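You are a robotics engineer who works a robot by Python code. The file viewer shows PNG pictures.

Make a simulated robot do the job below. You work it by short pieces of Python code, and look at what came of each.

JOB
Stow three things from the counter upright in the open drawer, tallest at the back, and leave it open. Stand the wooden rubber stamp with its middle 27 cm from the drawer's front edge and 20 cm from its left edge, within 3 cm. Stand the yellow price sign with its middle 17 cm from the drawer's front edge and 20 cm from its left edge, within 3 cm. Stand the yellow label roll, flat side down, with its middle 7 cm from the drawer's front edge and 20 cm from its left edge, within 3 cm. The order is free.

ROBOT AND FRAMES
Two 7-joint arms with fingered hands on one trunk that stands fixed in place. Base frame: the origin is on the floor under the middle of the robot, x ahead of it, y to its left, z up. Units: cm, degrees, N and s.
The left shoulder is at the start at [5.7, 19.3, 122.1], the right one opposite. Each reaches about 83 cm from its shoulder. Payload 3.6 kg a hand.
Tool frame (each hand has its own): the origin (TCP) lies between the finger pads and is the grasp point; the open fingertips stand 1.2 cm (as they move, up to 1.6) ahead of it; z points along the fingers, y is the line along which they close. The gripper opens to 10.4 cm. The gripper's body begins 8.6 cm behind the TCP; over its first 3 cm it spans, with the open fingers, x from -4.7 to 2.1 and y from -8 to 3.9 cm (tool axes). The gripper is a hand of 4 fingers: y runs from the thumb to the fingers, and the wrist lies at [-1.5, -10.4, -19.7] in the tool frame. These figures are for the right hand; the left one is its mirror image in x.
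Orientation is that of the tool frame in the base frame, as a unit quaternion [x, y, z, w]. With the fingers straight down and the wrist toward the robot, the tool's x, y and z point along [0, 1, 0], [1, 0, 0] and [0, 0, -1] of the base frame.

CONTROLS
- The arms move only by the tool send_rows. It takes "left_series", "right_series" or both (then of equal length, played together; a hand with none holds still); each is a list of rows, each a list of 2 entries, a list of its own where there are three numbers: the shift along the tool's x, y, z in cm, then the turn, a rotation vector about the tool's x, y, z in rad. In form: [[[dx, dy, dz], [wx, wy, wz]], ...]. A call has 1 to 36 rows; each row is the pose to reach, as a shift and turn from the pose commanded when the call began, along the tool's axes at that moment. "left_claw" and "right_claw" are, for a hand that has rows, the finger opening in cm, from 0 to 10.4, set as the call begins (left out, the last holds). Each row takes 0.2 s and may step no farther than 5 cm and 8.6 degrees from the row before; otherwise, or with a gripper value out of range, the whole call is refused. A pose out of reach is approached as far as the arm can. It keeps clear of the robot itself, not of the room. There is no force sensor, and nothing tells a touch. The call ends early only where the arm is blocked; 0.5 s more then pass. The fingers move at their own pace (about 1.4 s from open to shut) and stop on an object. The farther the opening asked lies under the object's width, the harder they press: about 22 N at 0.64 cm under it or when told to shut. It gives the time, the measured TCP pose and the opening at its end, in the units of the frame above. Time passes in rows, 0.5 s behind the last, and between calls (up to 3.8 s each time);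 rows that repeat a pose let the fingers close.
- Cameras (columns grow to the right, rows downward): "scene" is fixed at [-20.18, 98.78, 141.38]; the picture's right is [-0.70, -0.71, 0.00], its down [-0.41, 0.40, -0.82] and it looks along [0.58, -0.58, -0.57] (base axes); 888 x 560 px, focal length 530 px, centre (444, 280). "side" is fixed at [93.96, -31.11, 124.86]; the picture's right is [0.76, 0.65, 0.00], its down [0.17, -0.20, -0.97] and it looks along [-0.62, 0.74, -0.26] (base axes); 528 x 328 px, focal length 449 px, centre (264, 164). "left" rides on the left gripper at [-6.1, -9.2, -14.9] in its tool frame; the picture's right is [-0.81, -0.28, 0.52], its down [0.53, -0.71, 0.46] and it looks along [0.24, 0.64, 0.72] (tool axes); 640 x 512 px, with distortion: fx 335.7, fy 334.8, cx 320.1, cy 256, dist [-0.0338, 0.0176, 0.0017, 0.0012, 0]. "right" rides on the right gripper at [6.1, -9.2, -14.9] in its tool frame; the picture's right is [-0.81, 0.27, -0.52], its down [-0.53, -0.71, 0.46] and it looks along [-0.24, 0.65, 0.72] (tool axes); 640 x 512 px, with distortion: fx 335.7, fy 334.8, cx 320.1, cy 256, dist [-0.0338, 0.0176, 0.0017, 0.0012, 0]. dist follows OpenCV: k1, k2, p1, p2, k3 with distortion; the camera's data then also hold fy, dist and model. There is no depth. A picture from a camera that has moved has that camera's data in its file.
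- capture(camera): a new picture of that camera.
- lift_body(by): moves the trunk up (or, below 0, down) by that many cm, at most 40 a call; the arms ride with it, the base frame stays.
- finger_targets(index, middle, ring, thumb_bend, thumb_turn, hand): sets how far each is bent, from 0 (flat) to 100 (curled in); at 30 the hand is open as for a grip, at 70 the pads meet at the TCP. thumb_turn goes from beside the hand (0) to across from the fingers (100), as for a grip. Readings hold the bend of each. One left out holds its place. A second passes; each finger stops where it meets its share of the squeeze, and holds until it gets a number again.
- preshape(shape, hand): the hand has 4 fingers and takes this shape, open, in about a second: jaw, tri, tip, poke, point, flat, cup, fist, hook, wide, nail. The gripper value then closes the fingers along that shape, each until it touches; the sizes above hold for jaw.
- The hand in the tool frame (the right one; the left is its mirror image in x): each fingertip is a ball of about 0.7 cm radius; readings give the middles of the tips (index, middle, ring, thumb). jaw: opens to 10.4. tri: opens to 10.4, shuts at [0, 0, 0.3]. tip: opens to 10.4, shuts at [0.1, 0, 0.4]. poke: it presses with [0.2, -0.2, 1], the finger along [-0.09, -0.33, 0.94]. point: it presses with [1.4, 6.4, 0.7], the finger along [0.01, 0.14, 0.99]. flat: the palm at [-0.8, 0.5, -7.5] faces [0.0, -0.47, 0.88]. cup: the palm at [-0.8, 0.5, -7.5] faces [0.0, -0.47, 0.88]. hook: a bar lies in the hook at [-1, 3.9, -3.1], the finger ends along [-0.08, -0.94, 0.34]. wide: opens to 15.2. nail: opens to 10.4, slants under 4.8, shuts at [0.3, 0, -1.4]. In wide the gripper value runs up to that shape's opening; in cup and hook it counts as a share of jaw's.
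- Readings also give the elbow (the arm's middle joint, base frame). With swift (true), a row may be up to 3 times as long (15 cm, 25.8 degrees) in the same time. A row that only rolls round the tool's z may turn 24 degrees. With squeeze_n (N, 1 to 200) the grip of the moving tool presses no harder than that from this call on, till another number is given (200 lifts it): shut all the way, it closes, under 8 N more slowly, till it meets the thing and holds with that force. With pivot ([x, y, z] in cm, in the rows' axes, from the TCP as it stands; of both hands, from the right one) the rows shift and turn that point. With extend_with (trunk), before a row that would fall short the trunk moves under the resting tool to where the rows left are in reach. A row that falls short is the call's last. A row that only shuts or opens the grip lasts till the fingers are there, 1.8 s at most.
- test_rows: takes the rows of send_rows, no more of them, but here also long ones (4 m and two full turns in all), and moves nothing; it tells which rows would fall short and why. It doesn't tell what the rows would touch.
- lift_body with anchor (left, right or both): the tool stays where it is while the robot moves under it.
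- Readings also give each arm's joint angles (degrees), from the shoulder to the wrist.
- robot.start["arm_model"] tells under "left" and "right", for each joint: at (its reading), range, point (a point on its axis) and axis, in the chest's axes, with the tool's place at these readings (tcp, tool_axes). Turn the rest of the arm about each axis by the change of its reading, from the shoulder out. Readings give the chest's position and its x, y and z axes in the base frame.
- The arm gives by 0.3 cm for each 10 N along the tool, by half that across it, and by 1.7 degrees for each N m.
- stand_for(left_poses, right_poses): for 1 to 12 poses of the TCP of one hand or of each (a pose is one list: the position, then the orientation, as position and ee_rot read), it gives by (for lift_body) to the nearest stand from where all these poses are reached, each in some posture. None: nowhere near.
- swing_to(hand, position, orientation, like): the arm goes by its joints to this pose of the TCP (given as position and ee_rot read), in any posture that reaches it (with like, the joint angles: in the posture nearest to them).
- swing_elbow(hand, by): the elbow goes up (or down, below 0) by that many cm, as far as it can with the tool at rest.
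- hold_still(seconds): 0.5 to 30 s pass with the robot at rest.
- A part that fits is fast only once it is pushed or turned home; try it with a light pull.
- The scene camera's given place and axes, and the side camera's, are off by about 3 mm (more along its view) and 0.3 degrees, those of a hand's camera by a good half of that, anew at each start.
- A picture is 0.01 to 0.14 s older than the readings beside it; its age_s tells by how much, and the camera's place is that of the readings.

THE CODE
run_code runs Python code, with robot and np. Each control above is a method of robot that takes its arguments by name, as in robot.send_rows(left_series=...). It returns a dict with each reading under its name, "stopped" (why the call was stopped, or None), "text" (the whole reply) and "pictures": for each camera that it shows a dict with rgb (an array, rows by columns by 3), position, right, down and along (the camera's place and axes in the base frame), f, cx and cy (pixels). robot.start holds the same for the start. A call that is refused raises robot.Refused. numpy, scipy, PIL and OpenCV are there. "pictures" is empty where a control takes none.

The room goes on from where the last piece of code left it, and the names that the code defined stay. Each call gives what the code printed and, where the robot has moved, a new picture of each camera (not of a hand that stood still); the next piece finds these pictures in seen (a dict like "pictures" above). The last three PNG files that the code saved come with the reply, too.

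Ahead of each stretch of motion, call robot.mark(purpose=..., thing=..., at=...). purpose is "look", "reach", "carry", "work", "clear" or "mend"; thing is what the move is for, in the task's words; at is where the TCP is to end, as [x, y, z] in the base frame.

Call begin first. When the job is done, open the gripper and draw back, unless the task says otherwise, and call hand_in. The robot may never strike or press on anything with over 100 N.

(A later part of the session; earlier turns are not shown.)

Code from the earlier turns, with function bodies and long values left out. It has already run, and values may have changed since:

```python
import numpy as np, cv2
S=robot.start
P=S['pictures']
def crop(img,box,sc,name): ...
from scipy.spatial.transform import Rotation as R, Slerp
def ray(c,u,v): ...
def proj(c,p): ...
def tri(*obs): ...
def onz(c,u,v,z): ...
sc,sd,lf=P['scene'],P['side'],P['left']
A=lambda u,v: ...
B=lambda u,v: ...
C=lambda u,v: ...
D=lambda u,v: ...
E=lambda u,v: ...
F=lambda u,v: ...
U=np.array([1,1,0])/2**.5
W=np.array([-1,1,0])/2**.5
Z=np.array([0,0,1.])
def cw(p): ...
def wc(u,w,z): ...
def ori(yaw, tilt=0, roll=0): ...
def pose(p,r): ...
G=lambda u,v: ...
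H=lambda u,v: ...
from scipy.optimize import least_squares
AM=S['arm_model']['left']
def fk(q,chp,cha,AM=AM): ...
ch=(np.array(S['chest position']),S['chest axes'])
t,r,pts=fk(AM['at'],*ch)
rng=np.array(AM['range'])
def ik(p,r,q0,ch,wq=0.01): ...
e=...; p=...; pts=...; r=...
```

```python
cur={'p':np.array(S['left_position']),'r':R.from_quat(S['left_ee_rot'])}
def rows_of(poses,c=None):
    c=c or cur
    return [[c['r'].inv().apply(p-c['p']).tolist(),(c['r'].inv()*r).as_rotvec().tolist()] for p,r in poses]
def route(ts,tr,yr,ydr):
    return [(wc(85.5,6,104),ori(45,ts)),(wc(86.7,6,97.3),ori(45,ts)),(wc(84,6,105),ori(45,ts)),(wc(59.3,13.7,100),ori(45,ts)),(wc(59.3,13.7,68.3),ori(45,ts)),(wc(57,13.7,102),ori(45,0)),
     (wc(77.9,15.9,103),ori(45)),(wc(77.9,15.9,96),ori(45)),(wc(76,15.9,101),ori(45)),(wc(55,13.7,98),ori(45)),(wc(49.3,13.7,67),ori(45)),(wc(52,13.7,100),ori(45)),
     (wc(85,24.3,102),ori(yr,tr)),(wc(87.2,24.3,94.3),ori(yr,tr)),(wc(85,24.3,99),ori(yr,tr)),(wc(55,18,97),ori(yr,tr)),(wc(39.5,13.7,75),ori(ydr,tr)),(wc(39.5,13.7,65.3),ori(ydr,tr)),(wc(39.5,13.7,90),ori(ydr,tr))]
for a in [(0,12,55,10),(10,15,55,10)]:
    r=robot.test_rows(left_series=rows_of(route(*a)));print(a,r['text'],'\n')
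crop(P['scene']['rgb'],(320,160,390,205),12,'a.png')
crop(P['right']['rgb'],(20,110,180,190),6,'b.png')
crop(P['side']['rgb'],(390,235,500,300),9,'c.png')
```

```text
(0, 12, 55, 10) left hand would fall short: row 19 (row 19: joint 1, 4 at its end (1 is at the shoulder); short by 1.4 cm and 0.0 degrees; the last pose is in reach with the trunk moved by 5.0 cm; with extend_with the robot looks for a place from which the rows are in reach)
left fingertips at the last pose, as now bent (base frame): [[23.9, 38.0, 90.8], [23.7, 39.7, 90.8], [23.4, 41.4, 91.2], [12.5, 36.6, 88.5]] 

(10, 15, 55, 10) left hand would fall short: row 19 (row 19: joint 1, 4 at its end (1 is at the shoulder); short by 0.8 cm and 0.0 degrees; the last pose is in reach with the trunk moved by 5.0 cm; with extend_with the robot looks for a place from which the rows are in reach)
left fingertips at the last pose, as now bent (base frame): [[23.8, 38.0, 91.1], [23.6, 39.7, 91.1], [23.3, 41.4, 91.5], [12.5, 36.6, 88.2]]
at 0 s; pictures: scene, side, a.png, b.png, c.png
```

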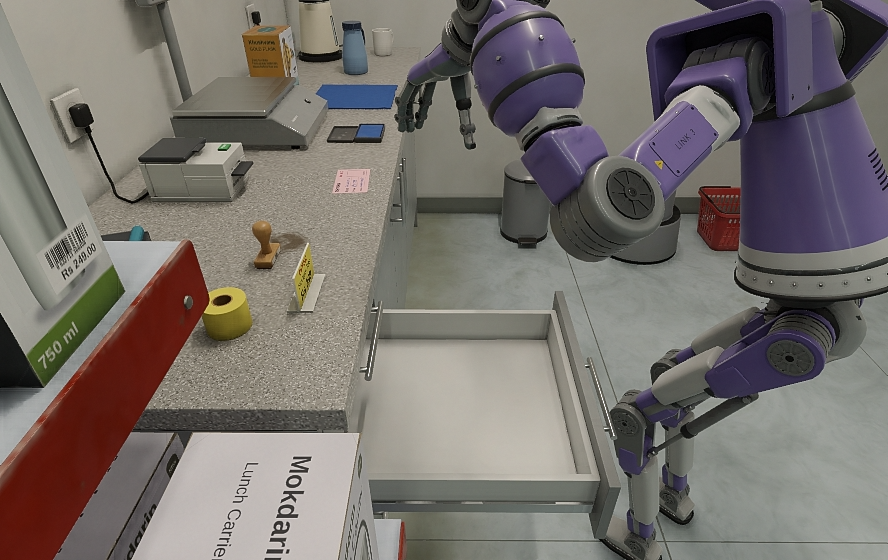

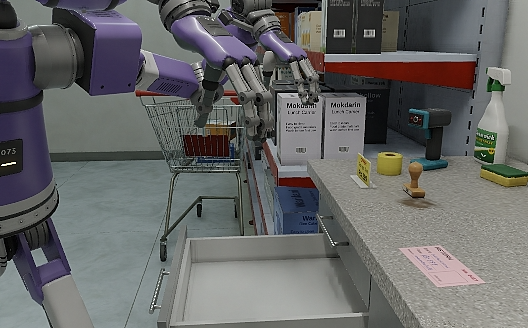

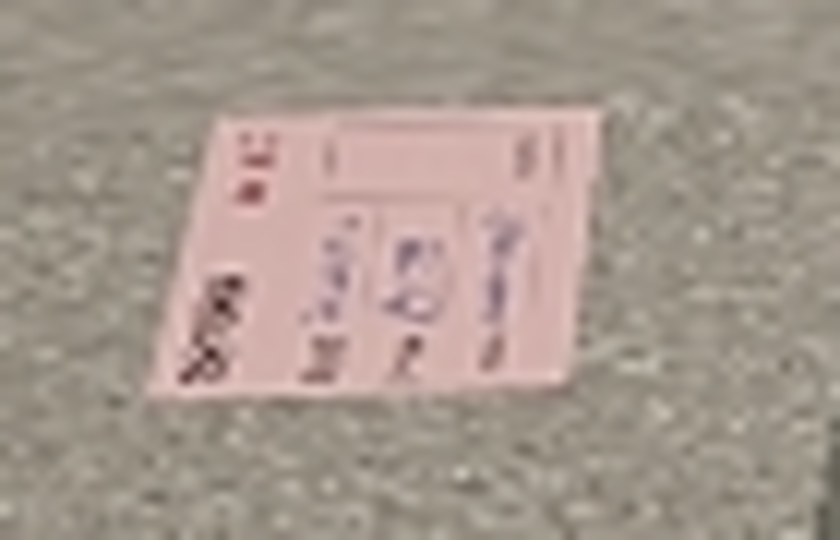

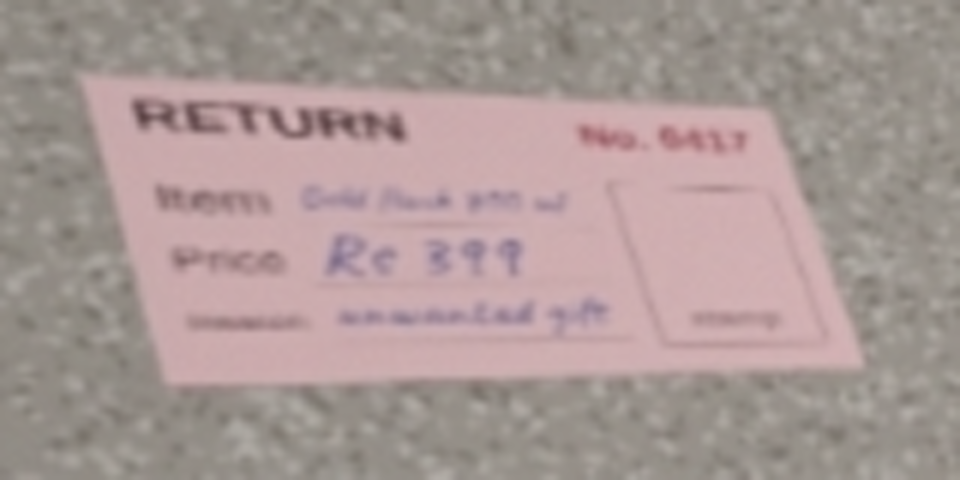

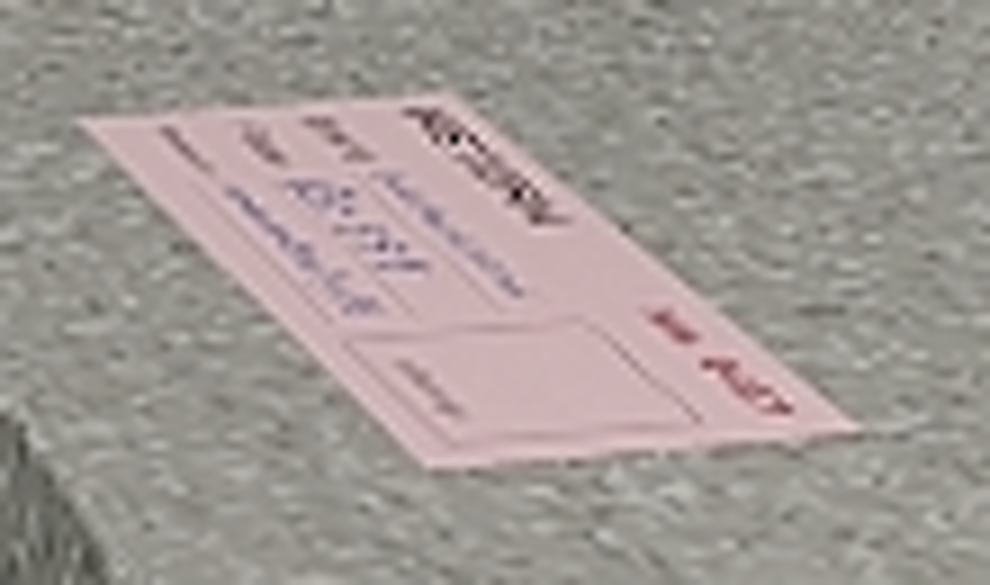

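```python
rt=P['right']
a=lambda u,v:(sc,320+u/12,160+v/12); b=lambda u,v:(rt,20+u/6,110+v/6); c=lambda u,v:(sd,390+u/9,235+v/9)
for o in [(a(146,395),b(80,73),c(452,92)),(a(568,384),b(166,386),c(75,120)),(a(604,106),b(866,367),c(427,470)),(a(217,116),b(772,108),c(862,429))]:
    p,e=tri(*o);print(cw(p),e,cw(tri(o[0],o[2])[0]))
from scipy.interpolate import PchipInterpolator
def path(wps,vmax=3.6,wmax=7.0,vend=0.7,vstart=1.0,acc=0.9,c=None):
    """smooth curve through waypoints (p,r), sampled with ease in/out; returns list of poses"""
    c=c or cur
    ps=np.array([c['p']]+[w[0] for w in wps]);rs=[c['r']]+[w[1] for w in wps]
    rv=np.array([(rs[0].inv()*r).as_rotvec() for r in rs])
    X=np.c_[[[p@U,p@W,p[2]] for p in ps],rv]
    d=np.maximum(np.linalg.norm(np.diff(ps,axis=0),axis=1),1e-3);t=np.r_[0,np.cumsum(d)]
    f=PchipInterpolator(t,X);tt=np.linspace(0,t[-1],1500);Y=f(tt)
    ds=np.maximum(np.linalg.norm(np.diff(Y[:,:3],axis=0),axis=1),np.degrees(np.linalg.norm(np.diff(Y[:,3:],axis=0),axis=1))*vmax/wmax)
    s=np.r_[0,np.cumsum(ds)];L=s[-1];sm=(s[1:]+s[:-1])/2
    v=np.minimum(vmax,np.minimum(np.sqrt((vstart/2)**2+2*acc*sm),np.sqrt((vend/2)**2+2*acc*0.5*(L-sm))))
    T=np.r_[0,np.cumsum(ds/v)];n=int(np.ceil(T[-1]))
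    Yk=f(np.interp(np.linspace(0,T[-1],n+1)[1:],T,tt))
    return [(wc(*y[:3]),rs[0]*R.from_rotvec(y[3:])) for y in Yk]
def rep(r):
    print('stopped',r['stopped'],'t',r['time_s'],'tcp(u,w,z)',cw(r['left_position']),'gap',r['left_finger_gap'],'q',r['left_joint angles'],'elbow',cw(r['left_elbow']),'chest',r['chest position'])
    print(' err',np.round(np.array(r['left_position'])-cur['p'],2),np.degrees((cur['r'].inv()*R.from_quat(r['left_ee_rot'])).as_rotvec()).round(1),'tips',r['left_fingertips'],'bend',r['left_bend'])
def go(poses,claw=None,**k):
    global last
    if claw is not None:k['left_claw']=claw
    last=robot.send_rows(left_series=rows_of(poses),**k)
    cur['p'],cur['r']=poses[-1]
    rep(last)
    if last['stopped']: print(last['text'])
    return last
ps=path([(wc(72,5.6,110.5),ori(28,5)),(wc(85.6,6.05,103.3),ori(45,8))])
print(len(ps));print(np.array([cw(p) for p,r in ps]))
print(robot.test_rows(left_series=rows_of(ps))['text'])
```

```text
[ 80.42 -20.5   91.31] [0.14, 0.18, 0.09] [ 80.46 -20.65  91.36]
[ 72.85 -20.99  91.3 ] [0.16, 0.18, 0.09] [ 72.9  -21.18  91.35]
[ 73.74 -33.58  91.27] [0.19, 0.22, 0.1] [ 73.77 -33.79  91.35]
[ 81.27 -33.1   91.31] [0.14, 0.17, 0.04] [ 81.31 -33.18  91.37]
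14
[[ 57.18   5.18 113.49]
 [ 58.86   5.22 113.34]
 [ 61.41   5.29 113.01]
 [ 64.69   5.38 112.39]
 [ 68.07   5.48 111.59]
 [ 71.42   5.58 110.67]
 [ 74.67   5.68 109.58]
 [ 77.46   5.77 108.33]
 [ 79.8    5.85 107.08]
 [ 81.7    5.91 105.94]
 [ 83.22   5.97 104.96]
 [ 84.36   6.01 104.18]
 [ 85.16   6.03 103.62]
 [ 85.6    6.05 103.3 ]]
every row is in reach
left fingertips at the last pose, as now bent (base frame): [[60.7, 68.5, 103.6], [59.6, 69.7, 103.5], [58.4, 71.0, 104.0], [52.1, 60.7, 102.1]]
at 0 s; pictures: scene, side
```

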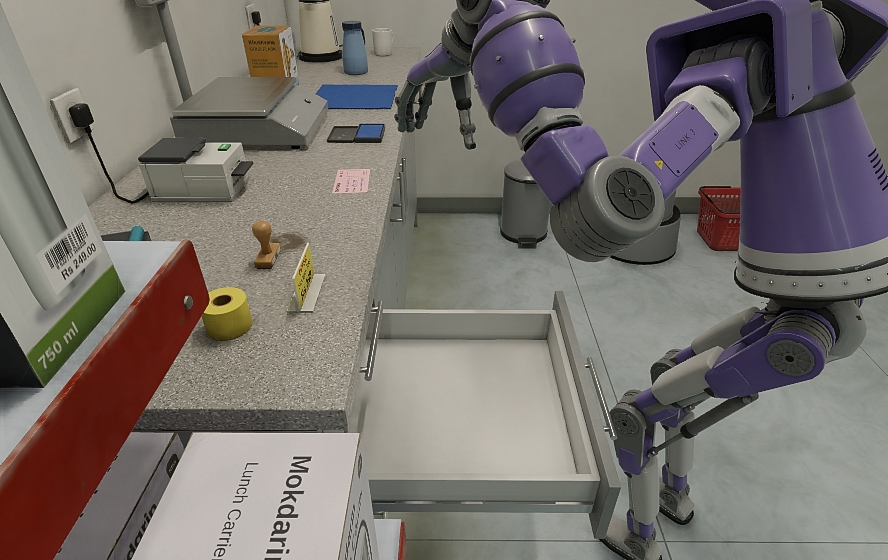

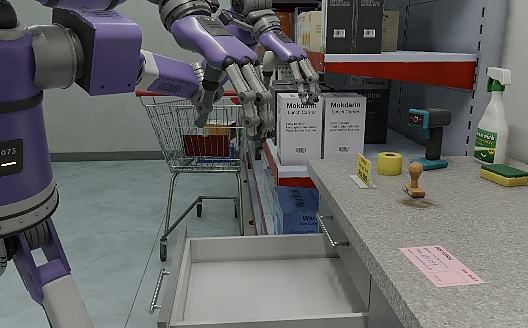

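```python
robot.mark(purpose='reach',thing='wooden rubber stamp',at=wc(86.75,6.05,97.3).round(1).tolist())
r=robot.preshape(shape='tri',hand='left');rep(r)
r=go(ps,claw=6.5)
```

```text
stopped None t 0.9 tcp(u,w,z) [ 56.31   5.15 113.55] gap 10.22 q [2.5, 70.8, 59.4, 121.7, 81.5, -95.5, 14.8] elbow [ 37.96  31.72 113.89] chest [3.81, 0.08, 122.88]
 err [-0.01 -0.01  0.01] [0. 0. 0.] tips [[-0.79, 5.78, 0.38], [0.85, 5.89, 0.4], [2.53, -0.77, -5.1], [-0.02, -5.87, 0.26]] bend [31.0, 30.0, 92.0, 30.0, 97.0]
stopped None t 4.2 tcp(u,w,z) [ 85.51   6.16 103.19] gap 6.49 q [-34.0, 115.2, 32.6, 60.4, 81.3, -38.7, 50.6] elbow [ 46.75  19.29 128.01] chest [3.82, 0.07, 122.88]
 err [-0.14  0.01 -0.11] [0.2 0.1 0. ] tips [[-0.87, 3.97, 0.4], [0.91, 3.92, 0.43], [2.46, -0.69, -5.49], [-0.03, -4.08, 0.32]] bend [45.0, 45.0, 95.0, 45.0, 99.0]
at 4 s; pictures: scene, left, side
```

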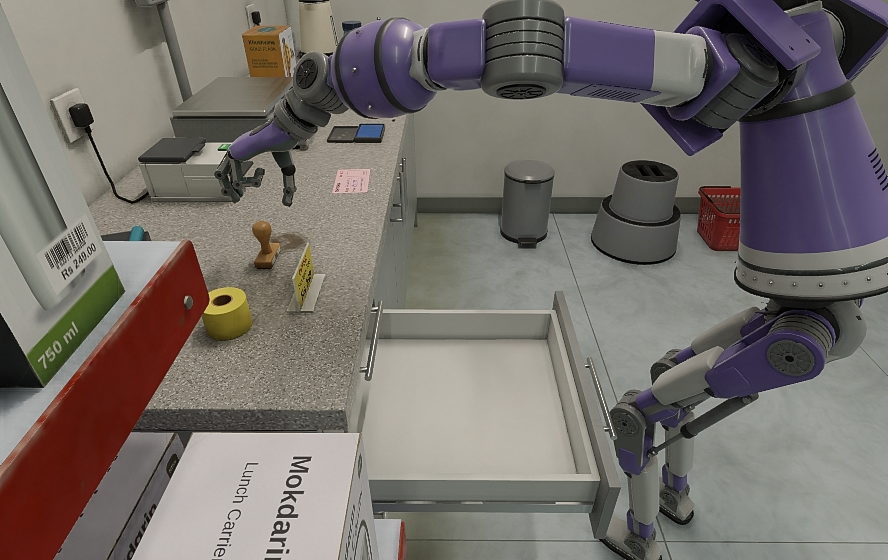

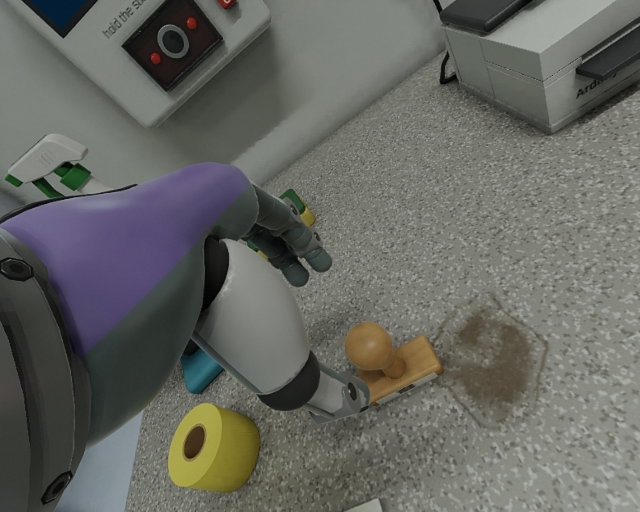

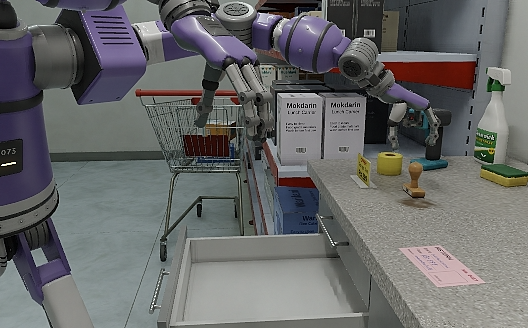

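```python
l1=seen['left']
crop(l1['rgb'],(320,300,470,430),7,'a.png')
crop(l1['rgb'],(150,385,280,505),7,'b.png')
print(proj(l1,[[57.03,65.72,97.39],[44.6,79.0,96]]))
```

```text
[[363.0542386  342.78809627]
 [191.27536066 441.07675182]]
at 4 s; pictures: a.png, b.png
```

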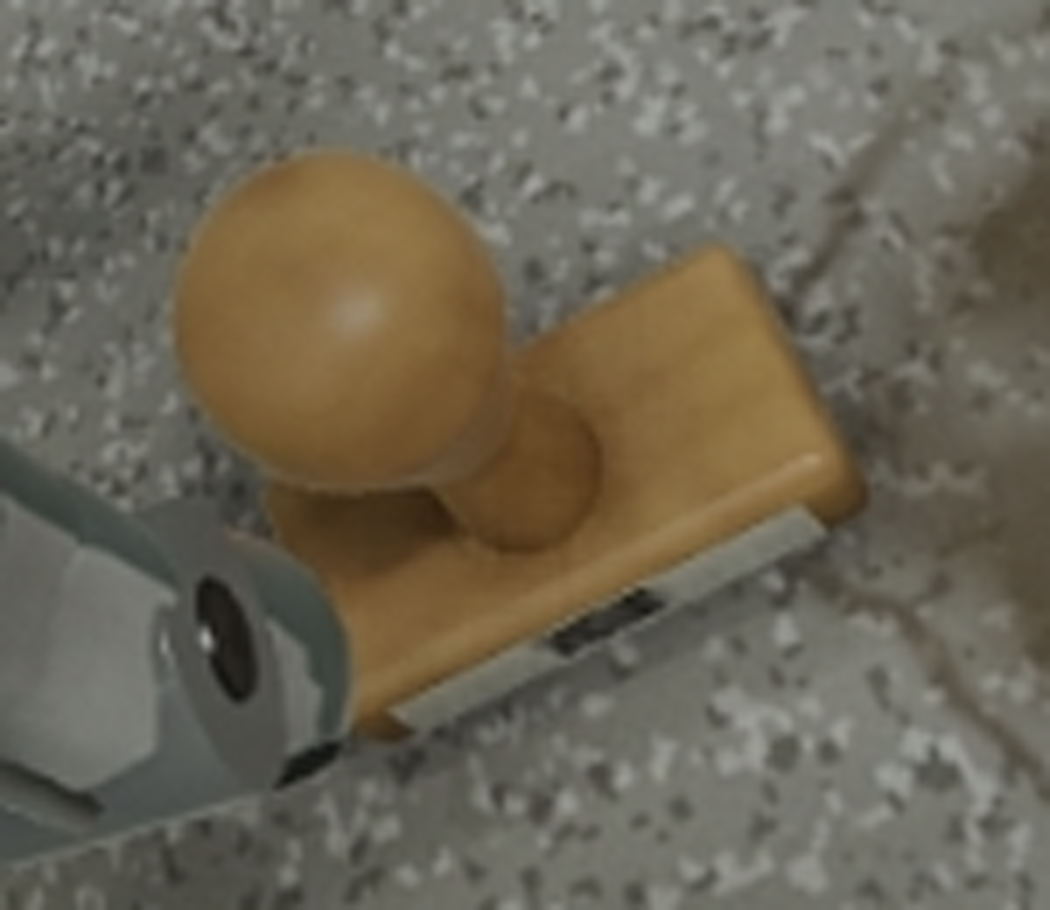

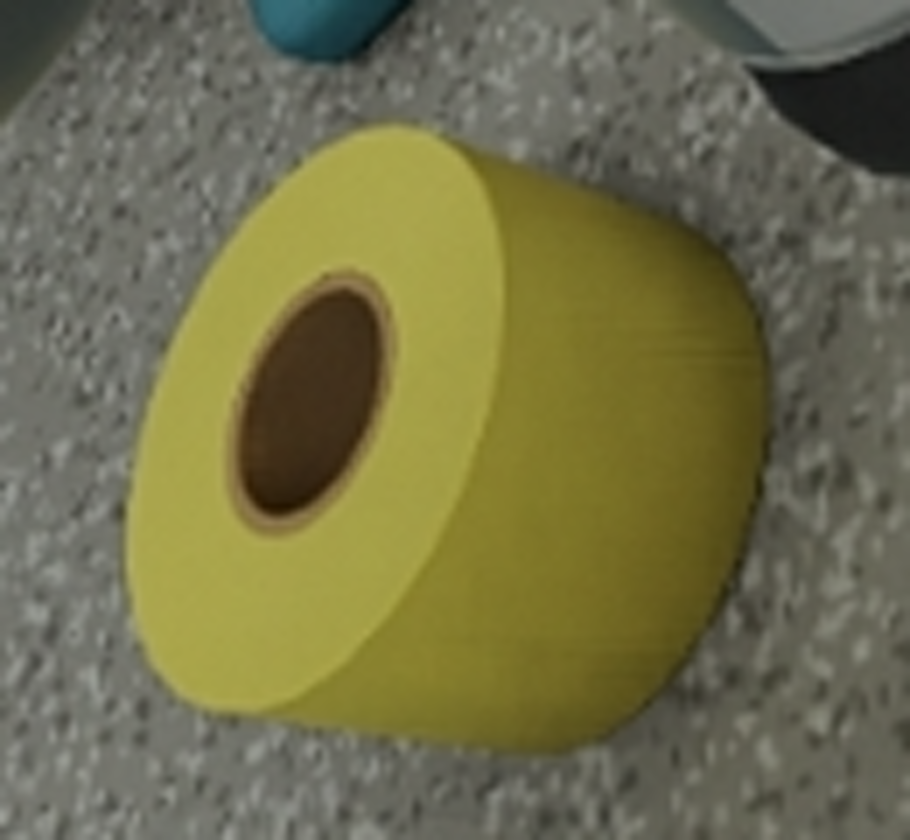

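```python
I=lambda u,v:(l1,320+u/7,300+v/7); J=lambda u,v:(l1,150+u/7,385+v/7)
for n,o in dict(knob=(A(492,178),B(685,305),I(341,319)),roll=(A(252,601),B(483,199),E(360,511),J(311,403)),roll2=(E(360,511),J(311,403)),sbR=(A(871,447),B(247,462)),sbRb=(B(378,458),(l1,378,498)),stR=(A(598,261),B(660,497),I(835,462))).items():
    p,e=tri(*o);print(n,cw(p),e)
print(cw(onz(*I(341,319),97.3)),cw(onz(*I(525,470),92.75)),cw(onz(*J(311,403),96)),cw(onz(l1,378,498,91.45)))
# knob size
o,d=ray(*I(175,319));o,d2=ray(*I(508,319));print(np.linalg.norm(o-[57.03,65.72,97.39])*2*np.sin(np.arccos(d@d2)/2))
pts=np.array([onz(*J(*p),96)[:2] for p in [(395,124),(490,190),(503,300),(440,530),(300,690),(230,713),(150,650),(126,540),(165,370),(270,195)]])
s=least_squares(lambda x:np.linalg.norm(pts-x[:2],axis=1)-x[2],[44,79,3]);print(cw([*s.x[:2],96]),s.x[2],s.fun.round(2))
# fingertips as seen by the hand camera
tp=np.array(last['left_position'])+R.from_quat(last['left_ee_rot']).apply(last['left_fingertips']);print(proj(l1,tp))
im=l1['rgb'].copy()
for u,v in proj(l1,tp): cv2.circle(im,(int(u),int(v)),2,(255,0,0),-1)
crop(im,(240,200,440,440),4,'a.png')
```

```text
knob [86.7   5.98 97.31] [0.13, 0.16, 0.24]
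roll [87.43 24.25 95.92] [0.18, 0.24, 0.25, 0.23]
roll2 [87.43 24.47 95.63] [0.09, 0.09]
sbR [75.94 10.9  91.5 ] [0.02, 0.02]
sbRb [79.66 10.68 91.59] [0.18, 0.18]
stR [85.25  2.96 92.76] [0.19, 0.07, 0.18]
[86.44  5.86 97.3 ] [86.55  5.9  92.75] [87.12 23.91 96.  ] [79.51 10.8  91.45]
3.2109593829823164
[87.17 23.89 96.  ] 3.1955520395314814 [ 0.    0.05 -0.01 -0.02 -0.02  0.02 -0.01  0.06 -0.03 -0.03]
[[317.32263265 264.01618096]
 [295.21698826 279.40562302]
 [213.64072174 322.37076758]
 [347.61390968 394.98971746]]
at 4 s; pictures: a.png
```

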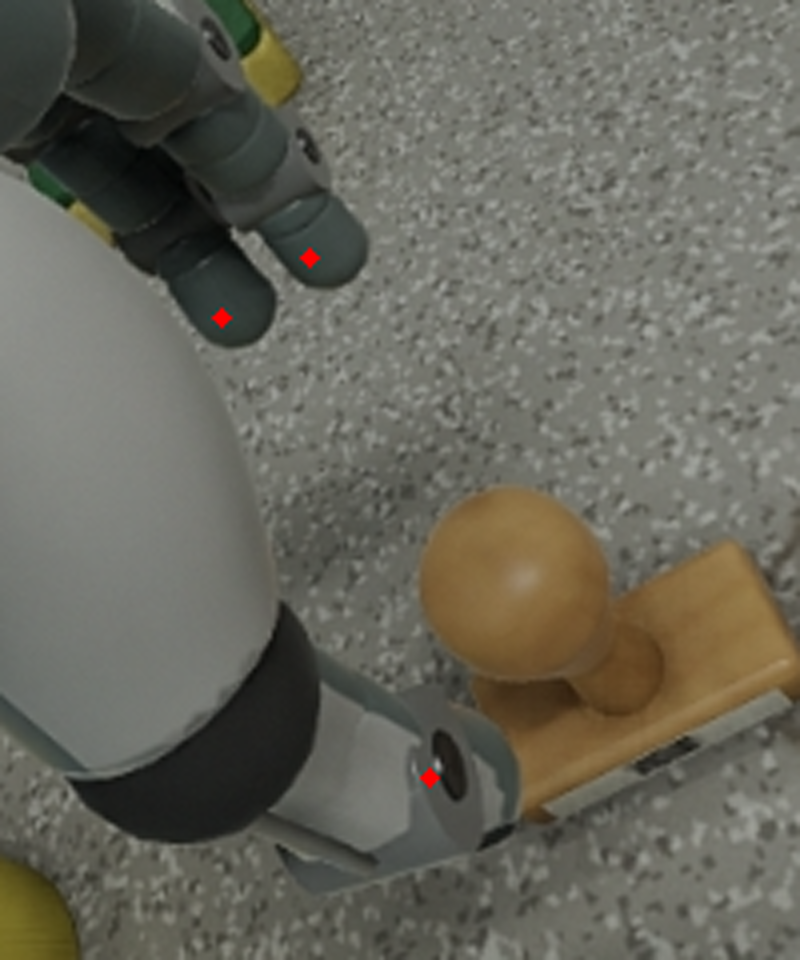

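```python
def sync():
    cur['p']=np.array(last['left_position']);cur['r']=R.from_quat(last['left_ee_rot'])
def hold(n=1): return [(cur['p'],cur['r'])]*n
sync()
r=go(path([(wc(86.35,6.0,99.6),ori(45,8)),(wc(86.55,6.0,97.2),ori(45,8))],vmax=2,vend=0.5))
r=go(hold(),claw=0,squeeze_n=10)
```

```text
stopped None t 5.8 tcp(u,w,z) [86.5   5.95 97.21] gap 6.49 q [-47.2, 119.0, 33.8, 53.2, 85.7, -30.0, 52.0] elbow [ 48.08  16.77 125.2 ] chest [3.81, 0.08, 122.88]
 err [ 0.   -0.07  0.01] [0.2 0.1 0. ] tips [[-0.87, 3.97, 0.4], [0.91, 3.92, 0.43], [2.46, -0.69, -5.49], [-0.03, -4.08, 0.32]] bend [45.0, 45.0, 95.0, 45.0, 99.0]
stopped None t 7.9 tcp(u,w,z) [86.51  5.98 97.23] gap 2.19 q [-47.1, 118.9, 33.8, 53.2, 85.7, -30.0, 52.0] elbow [ 48.08  16.77 125.2 ] chest [3.82, 0.08, 122.88]
 err [-0.02 -0.04  0.03] [0.2 0.1 0. ] tips [[-0.84, 1.47, 0.38], [0.83, 1.7, 0.42], [2.44, -0.63, -5.69], [-0.05, -2.3, 0.3]] bend [63.0, 62.0, 96.0, 59.0, 100.0]
at 8 s; pictures: scene, left, side
```

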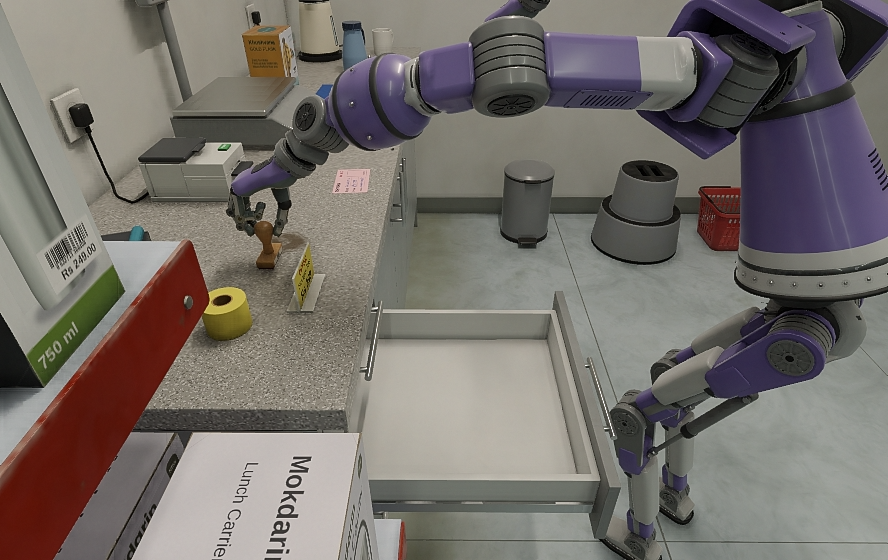

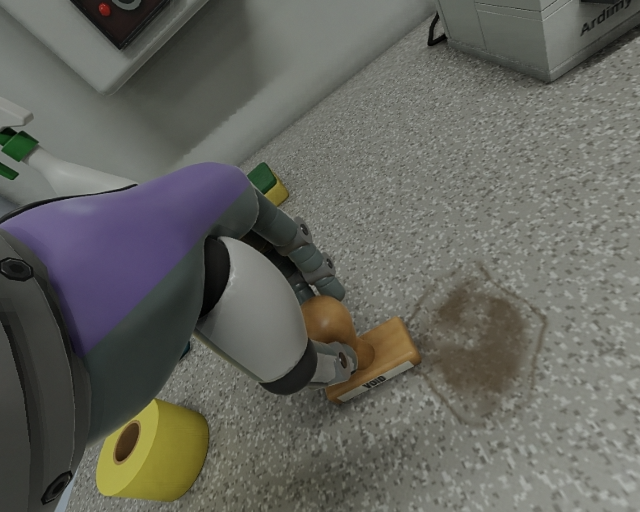

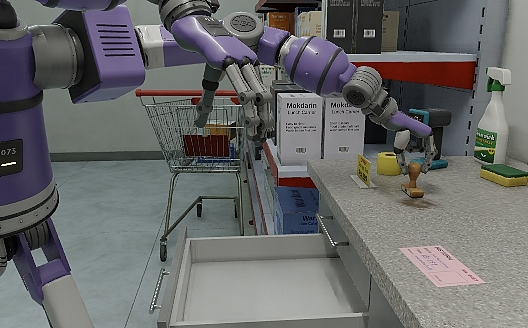

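```python
l2=seen['left']
crop(seen['scene']['rgb'],(210,180,330,290),8,'a.png')
crop(seen['side']['rgb'],(380,120,460,210),10,'b.png')
crop(l2['rgb'],(270,240,440,420),5,'c.png')
o8=ori(45,8)
ps=path([(wc(86.0,6,100.5),o8),(wc(80,6,104.5),o8),(wc(68,8,104.5),o8),(wc(60,12,98),o8),(wc(58.3,13.7,85),o8),(wc(59.2,13.7,70.5),o8)],vmax=3.8)
print(len(ps));print(np.array([cw(p) for p,r in ps]))
print(robot.test_rows(left_series=rows_of(ps))['text'])
```

```text
22
[[ 86.5    6.    98.12]
 [ 86.19   6.    99.87]
 [ 84.88   6.   102.11]
 [ 82.01   6.   104.02]
 [ 78.36   6.06 104.5 ]
 [ 74.68   6.52 104.5 ]
 [ 71.04   7.24 104.5 ]
 [ 67.44   8.17 104.46]
 [ 64.27   9.48 103.11]
 [ 61.71  10.86 100.82]
 [ 59.94  12.05  97.81]
 [ 59.14  12.8   94.27]
 [ 58.63  13.33  90.63]
 [ 58.34  13.65  86.94]
 [ 58.31  13.7   83.38]
 [ 58.36  13.7   80.25]
 [ 58.47  13.7   77.54]
 [ 58.63  13.7   75.27]
 [ 58.8   13.7   73.43]
 [ 58.98  13.7   72.03]
 [ 59.11  13.7   71.05]
 [ 59.2   13.7   70.5 ]]
every row is in reach
left fingertips at the last pose, as now bent (base frame): [[34.0, 52.0, 70.2], [32.9, 53.4, 70.2], [29.4, 52.3, 75.9], [30.7, 50.0, 69.8]]
at 8 s; pictures: scene, side, a.png, b.png, c.png
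```

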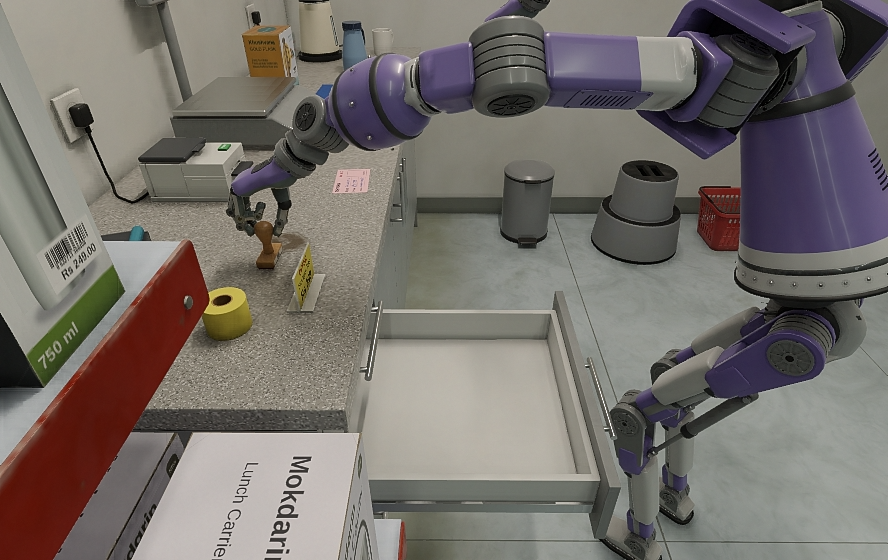

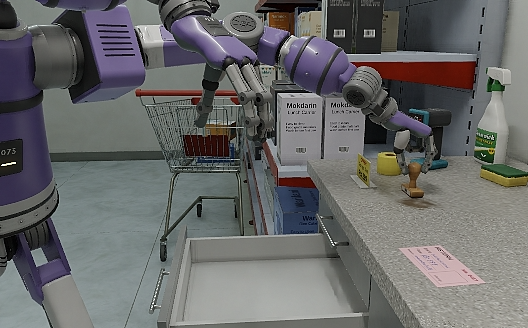

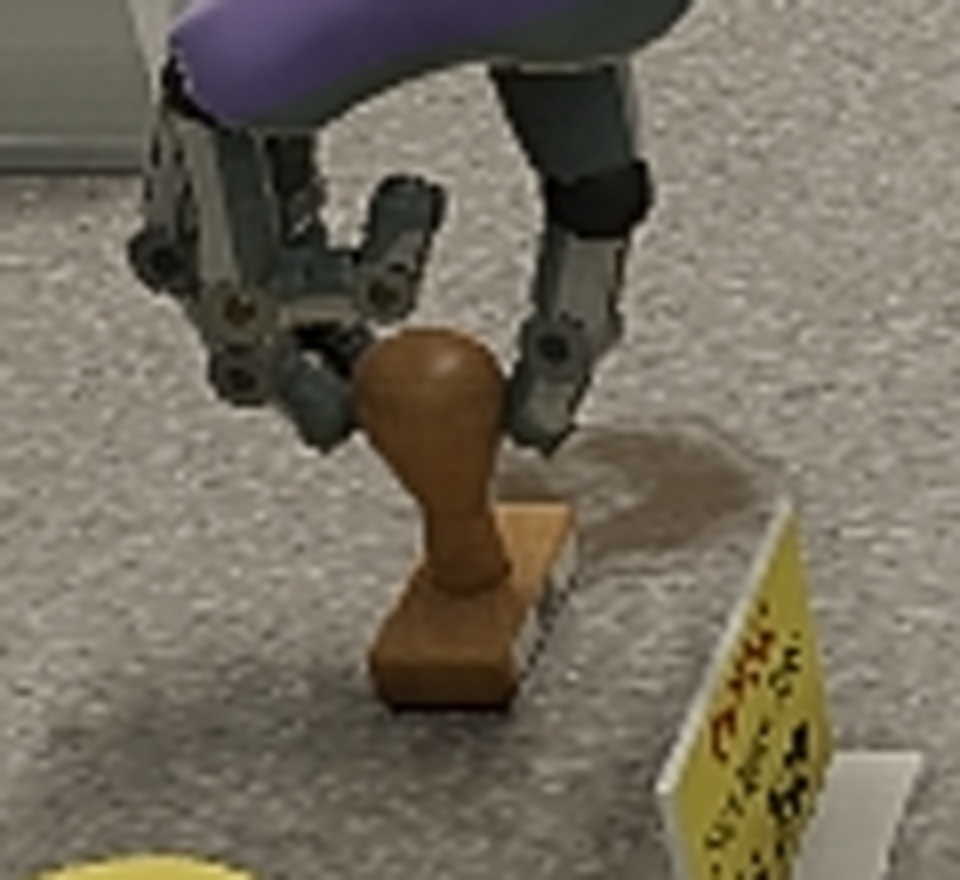

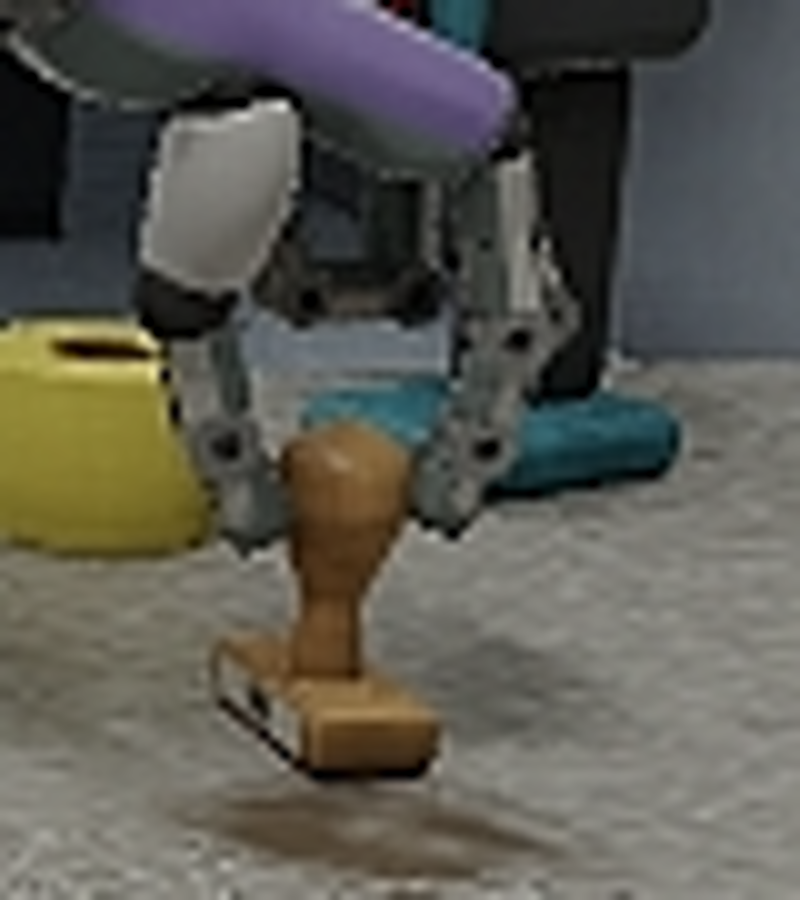

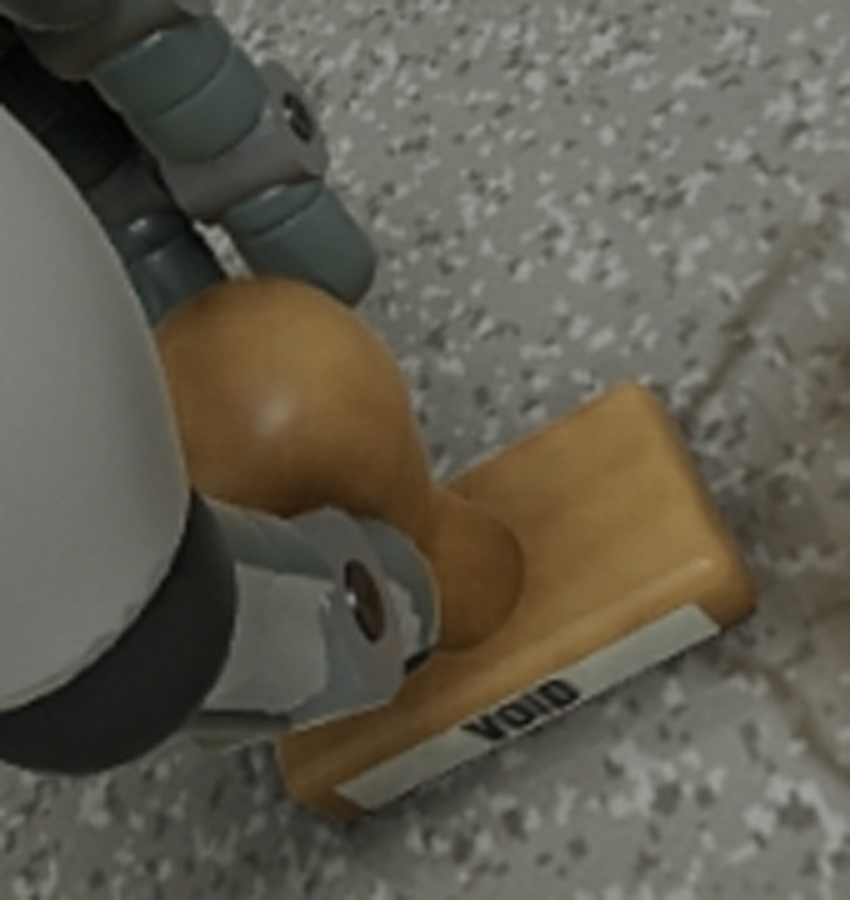

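```python
robot.mark(purpose='carry',thing='wooden rubber stamp',at=wc(59.3,13.7,68.1).round(1).tolist())
r=go(ps)
crop(seen['scene']['rgb'],(370,300,490,440),7,'a.png')
crop(seen['side']['rgb'],(250,200,370,320),8,'b.png')
l3=seen['left'];crop(l3['rgb'],(270,240,440,420),5,'c.png')
```

```text
stopped None t 12.8 tcp(u,w,z) [59.26 13.58 70.26] gap 0.03 q [-5.8, 31.8, 16.7, 96.3, 0.2, -41.9, 54.3] elbow [22.44 28.64 97.75] chest [3.83, 0.09, 122.84]
 err [ 0.13 -0.04 -0.24] [-0.2  0.2  0.1] tips [[-0.93, 0.15, 0.42], [0.89, 0.28, 0.35], [2.57, -0.6, -6.39], [0.05, -0.4, 0.17]] bend [70.0, 71.0, 100.0, 70.0, 100.0]
at 13 s; pictures: scene, left, side, a.png, b.png, c.png
```

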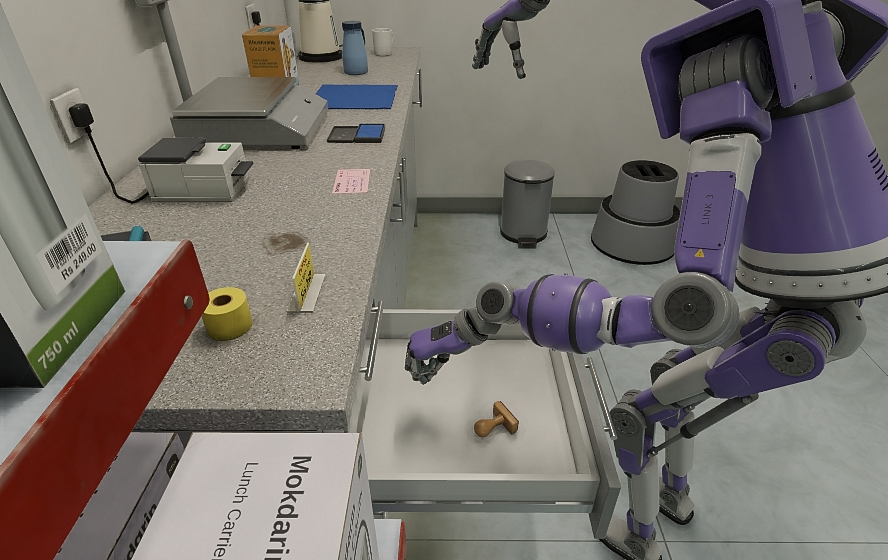

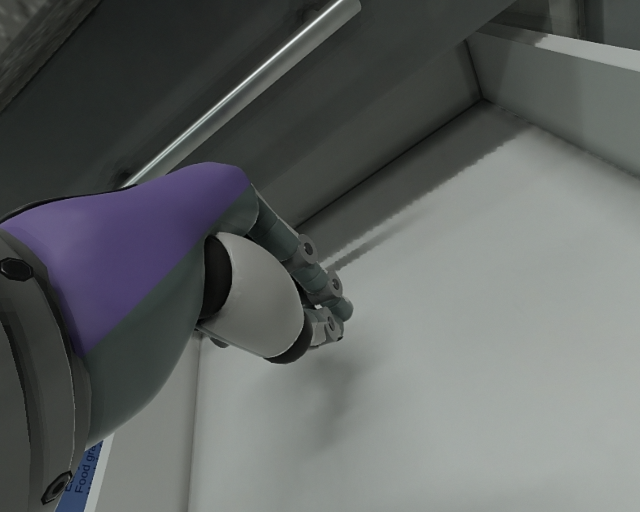

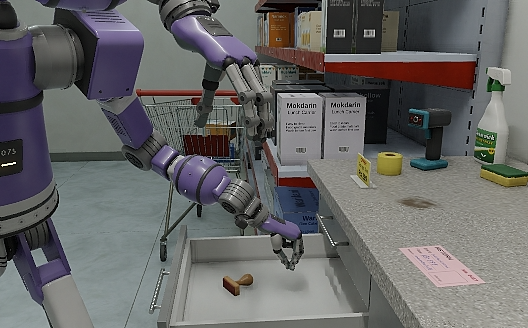

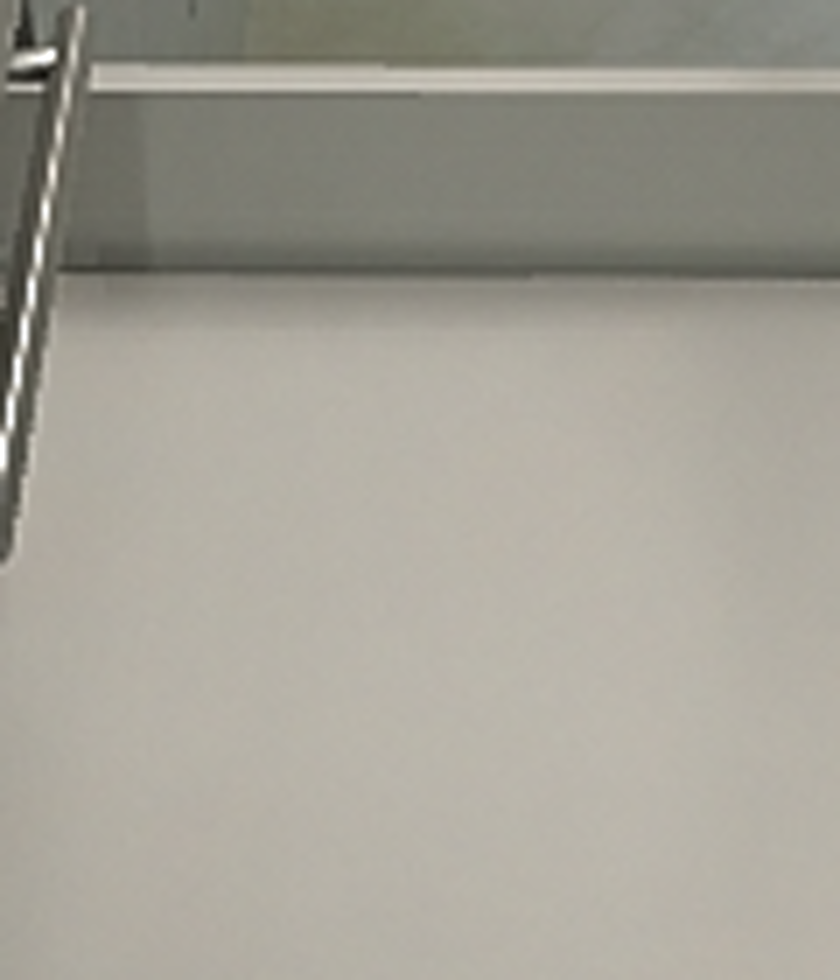

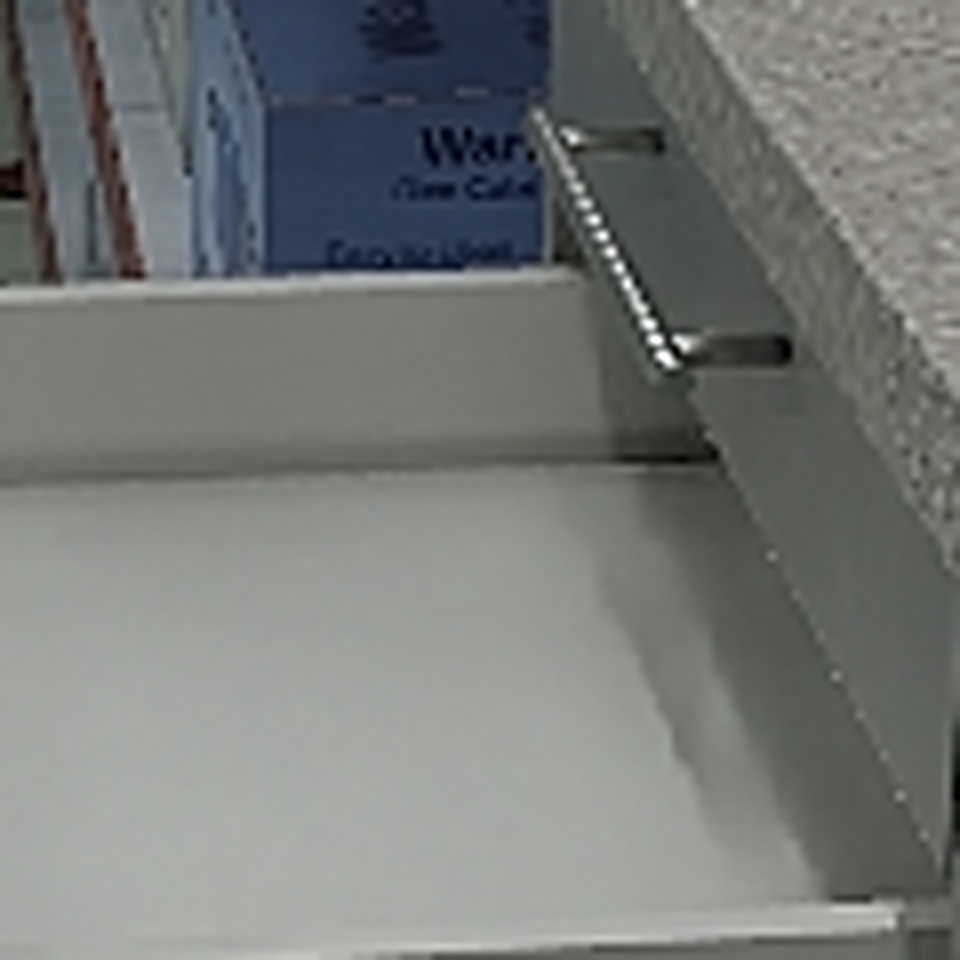

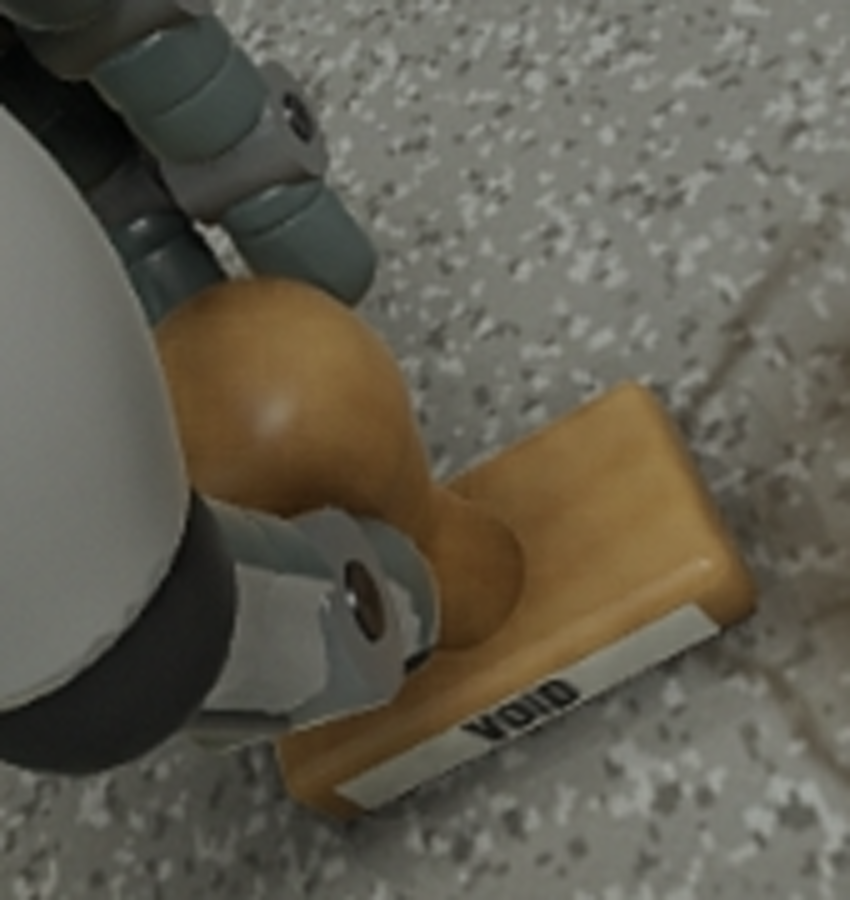

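```python
s3=seen['scene'];d3=seen['side'];l3=seen['left']
crop(s3['rgb'],(460,390,535,450),14,'a.png')
crop(d3['rgb'],(212,262,264,304),20,'b.png')
print(last['text'])
```

```text
time_s: 12.8
left_position: [32.3, 51.51, 70.26]
left_ee_rot: [0.382, 0.921, 0.067, 0.026]
left_finger_gap: 0.03
left_shape: tri
left_bend: [70.0, 71.0, 100.0, 70.0, 100.0]
left_fingertips: [[-0.93, 0.15, 0.42], [0.89, 0.28, 0.35], [2.57, -0.6, -6.39], [0.05, -0.4, 0.17]]
left_joint angles: [-5.8, 31.8, 16.7, 96.3, 0.2, -41.9, 54.3]
left_elbow: [-4.39, 36.12, 97.75]
right_position: [53.57, 9.94, 114.31]
right_ee_rot: [0.707, 0.707, 0.001, -0.001]
right_finger_gap: 10.35
right_shape: jaw
right_bend: [30.0, 30.0, 30.0, 30.0, 97.0]
right_fingertips: [[0.62, 5.67, 0.35], [-1.17, 5.91, 0.39], [-2.87, 5.93, 0.02], [0.01, -5.87, 0.25]]
right_joint angles: [135.1, 5.4, -95.1, 85.6, -104.7, 82.5, -98.2]
right_elbow: [34.89, -19.35, 132.96]
left joints allow a turn about the tool's z of: [320.0, -200.0]
trunk travel left (down, up): [-45.0, 8.6]
chest position: [3.83, 0.09, 122.84]
chest axes: [[0.9187, 0.0, -0.395], [0.0, 1.0, 0.0], [0.395, 0.0, 0.9187]]
at 13 s; pictures: a.png, b.png
```

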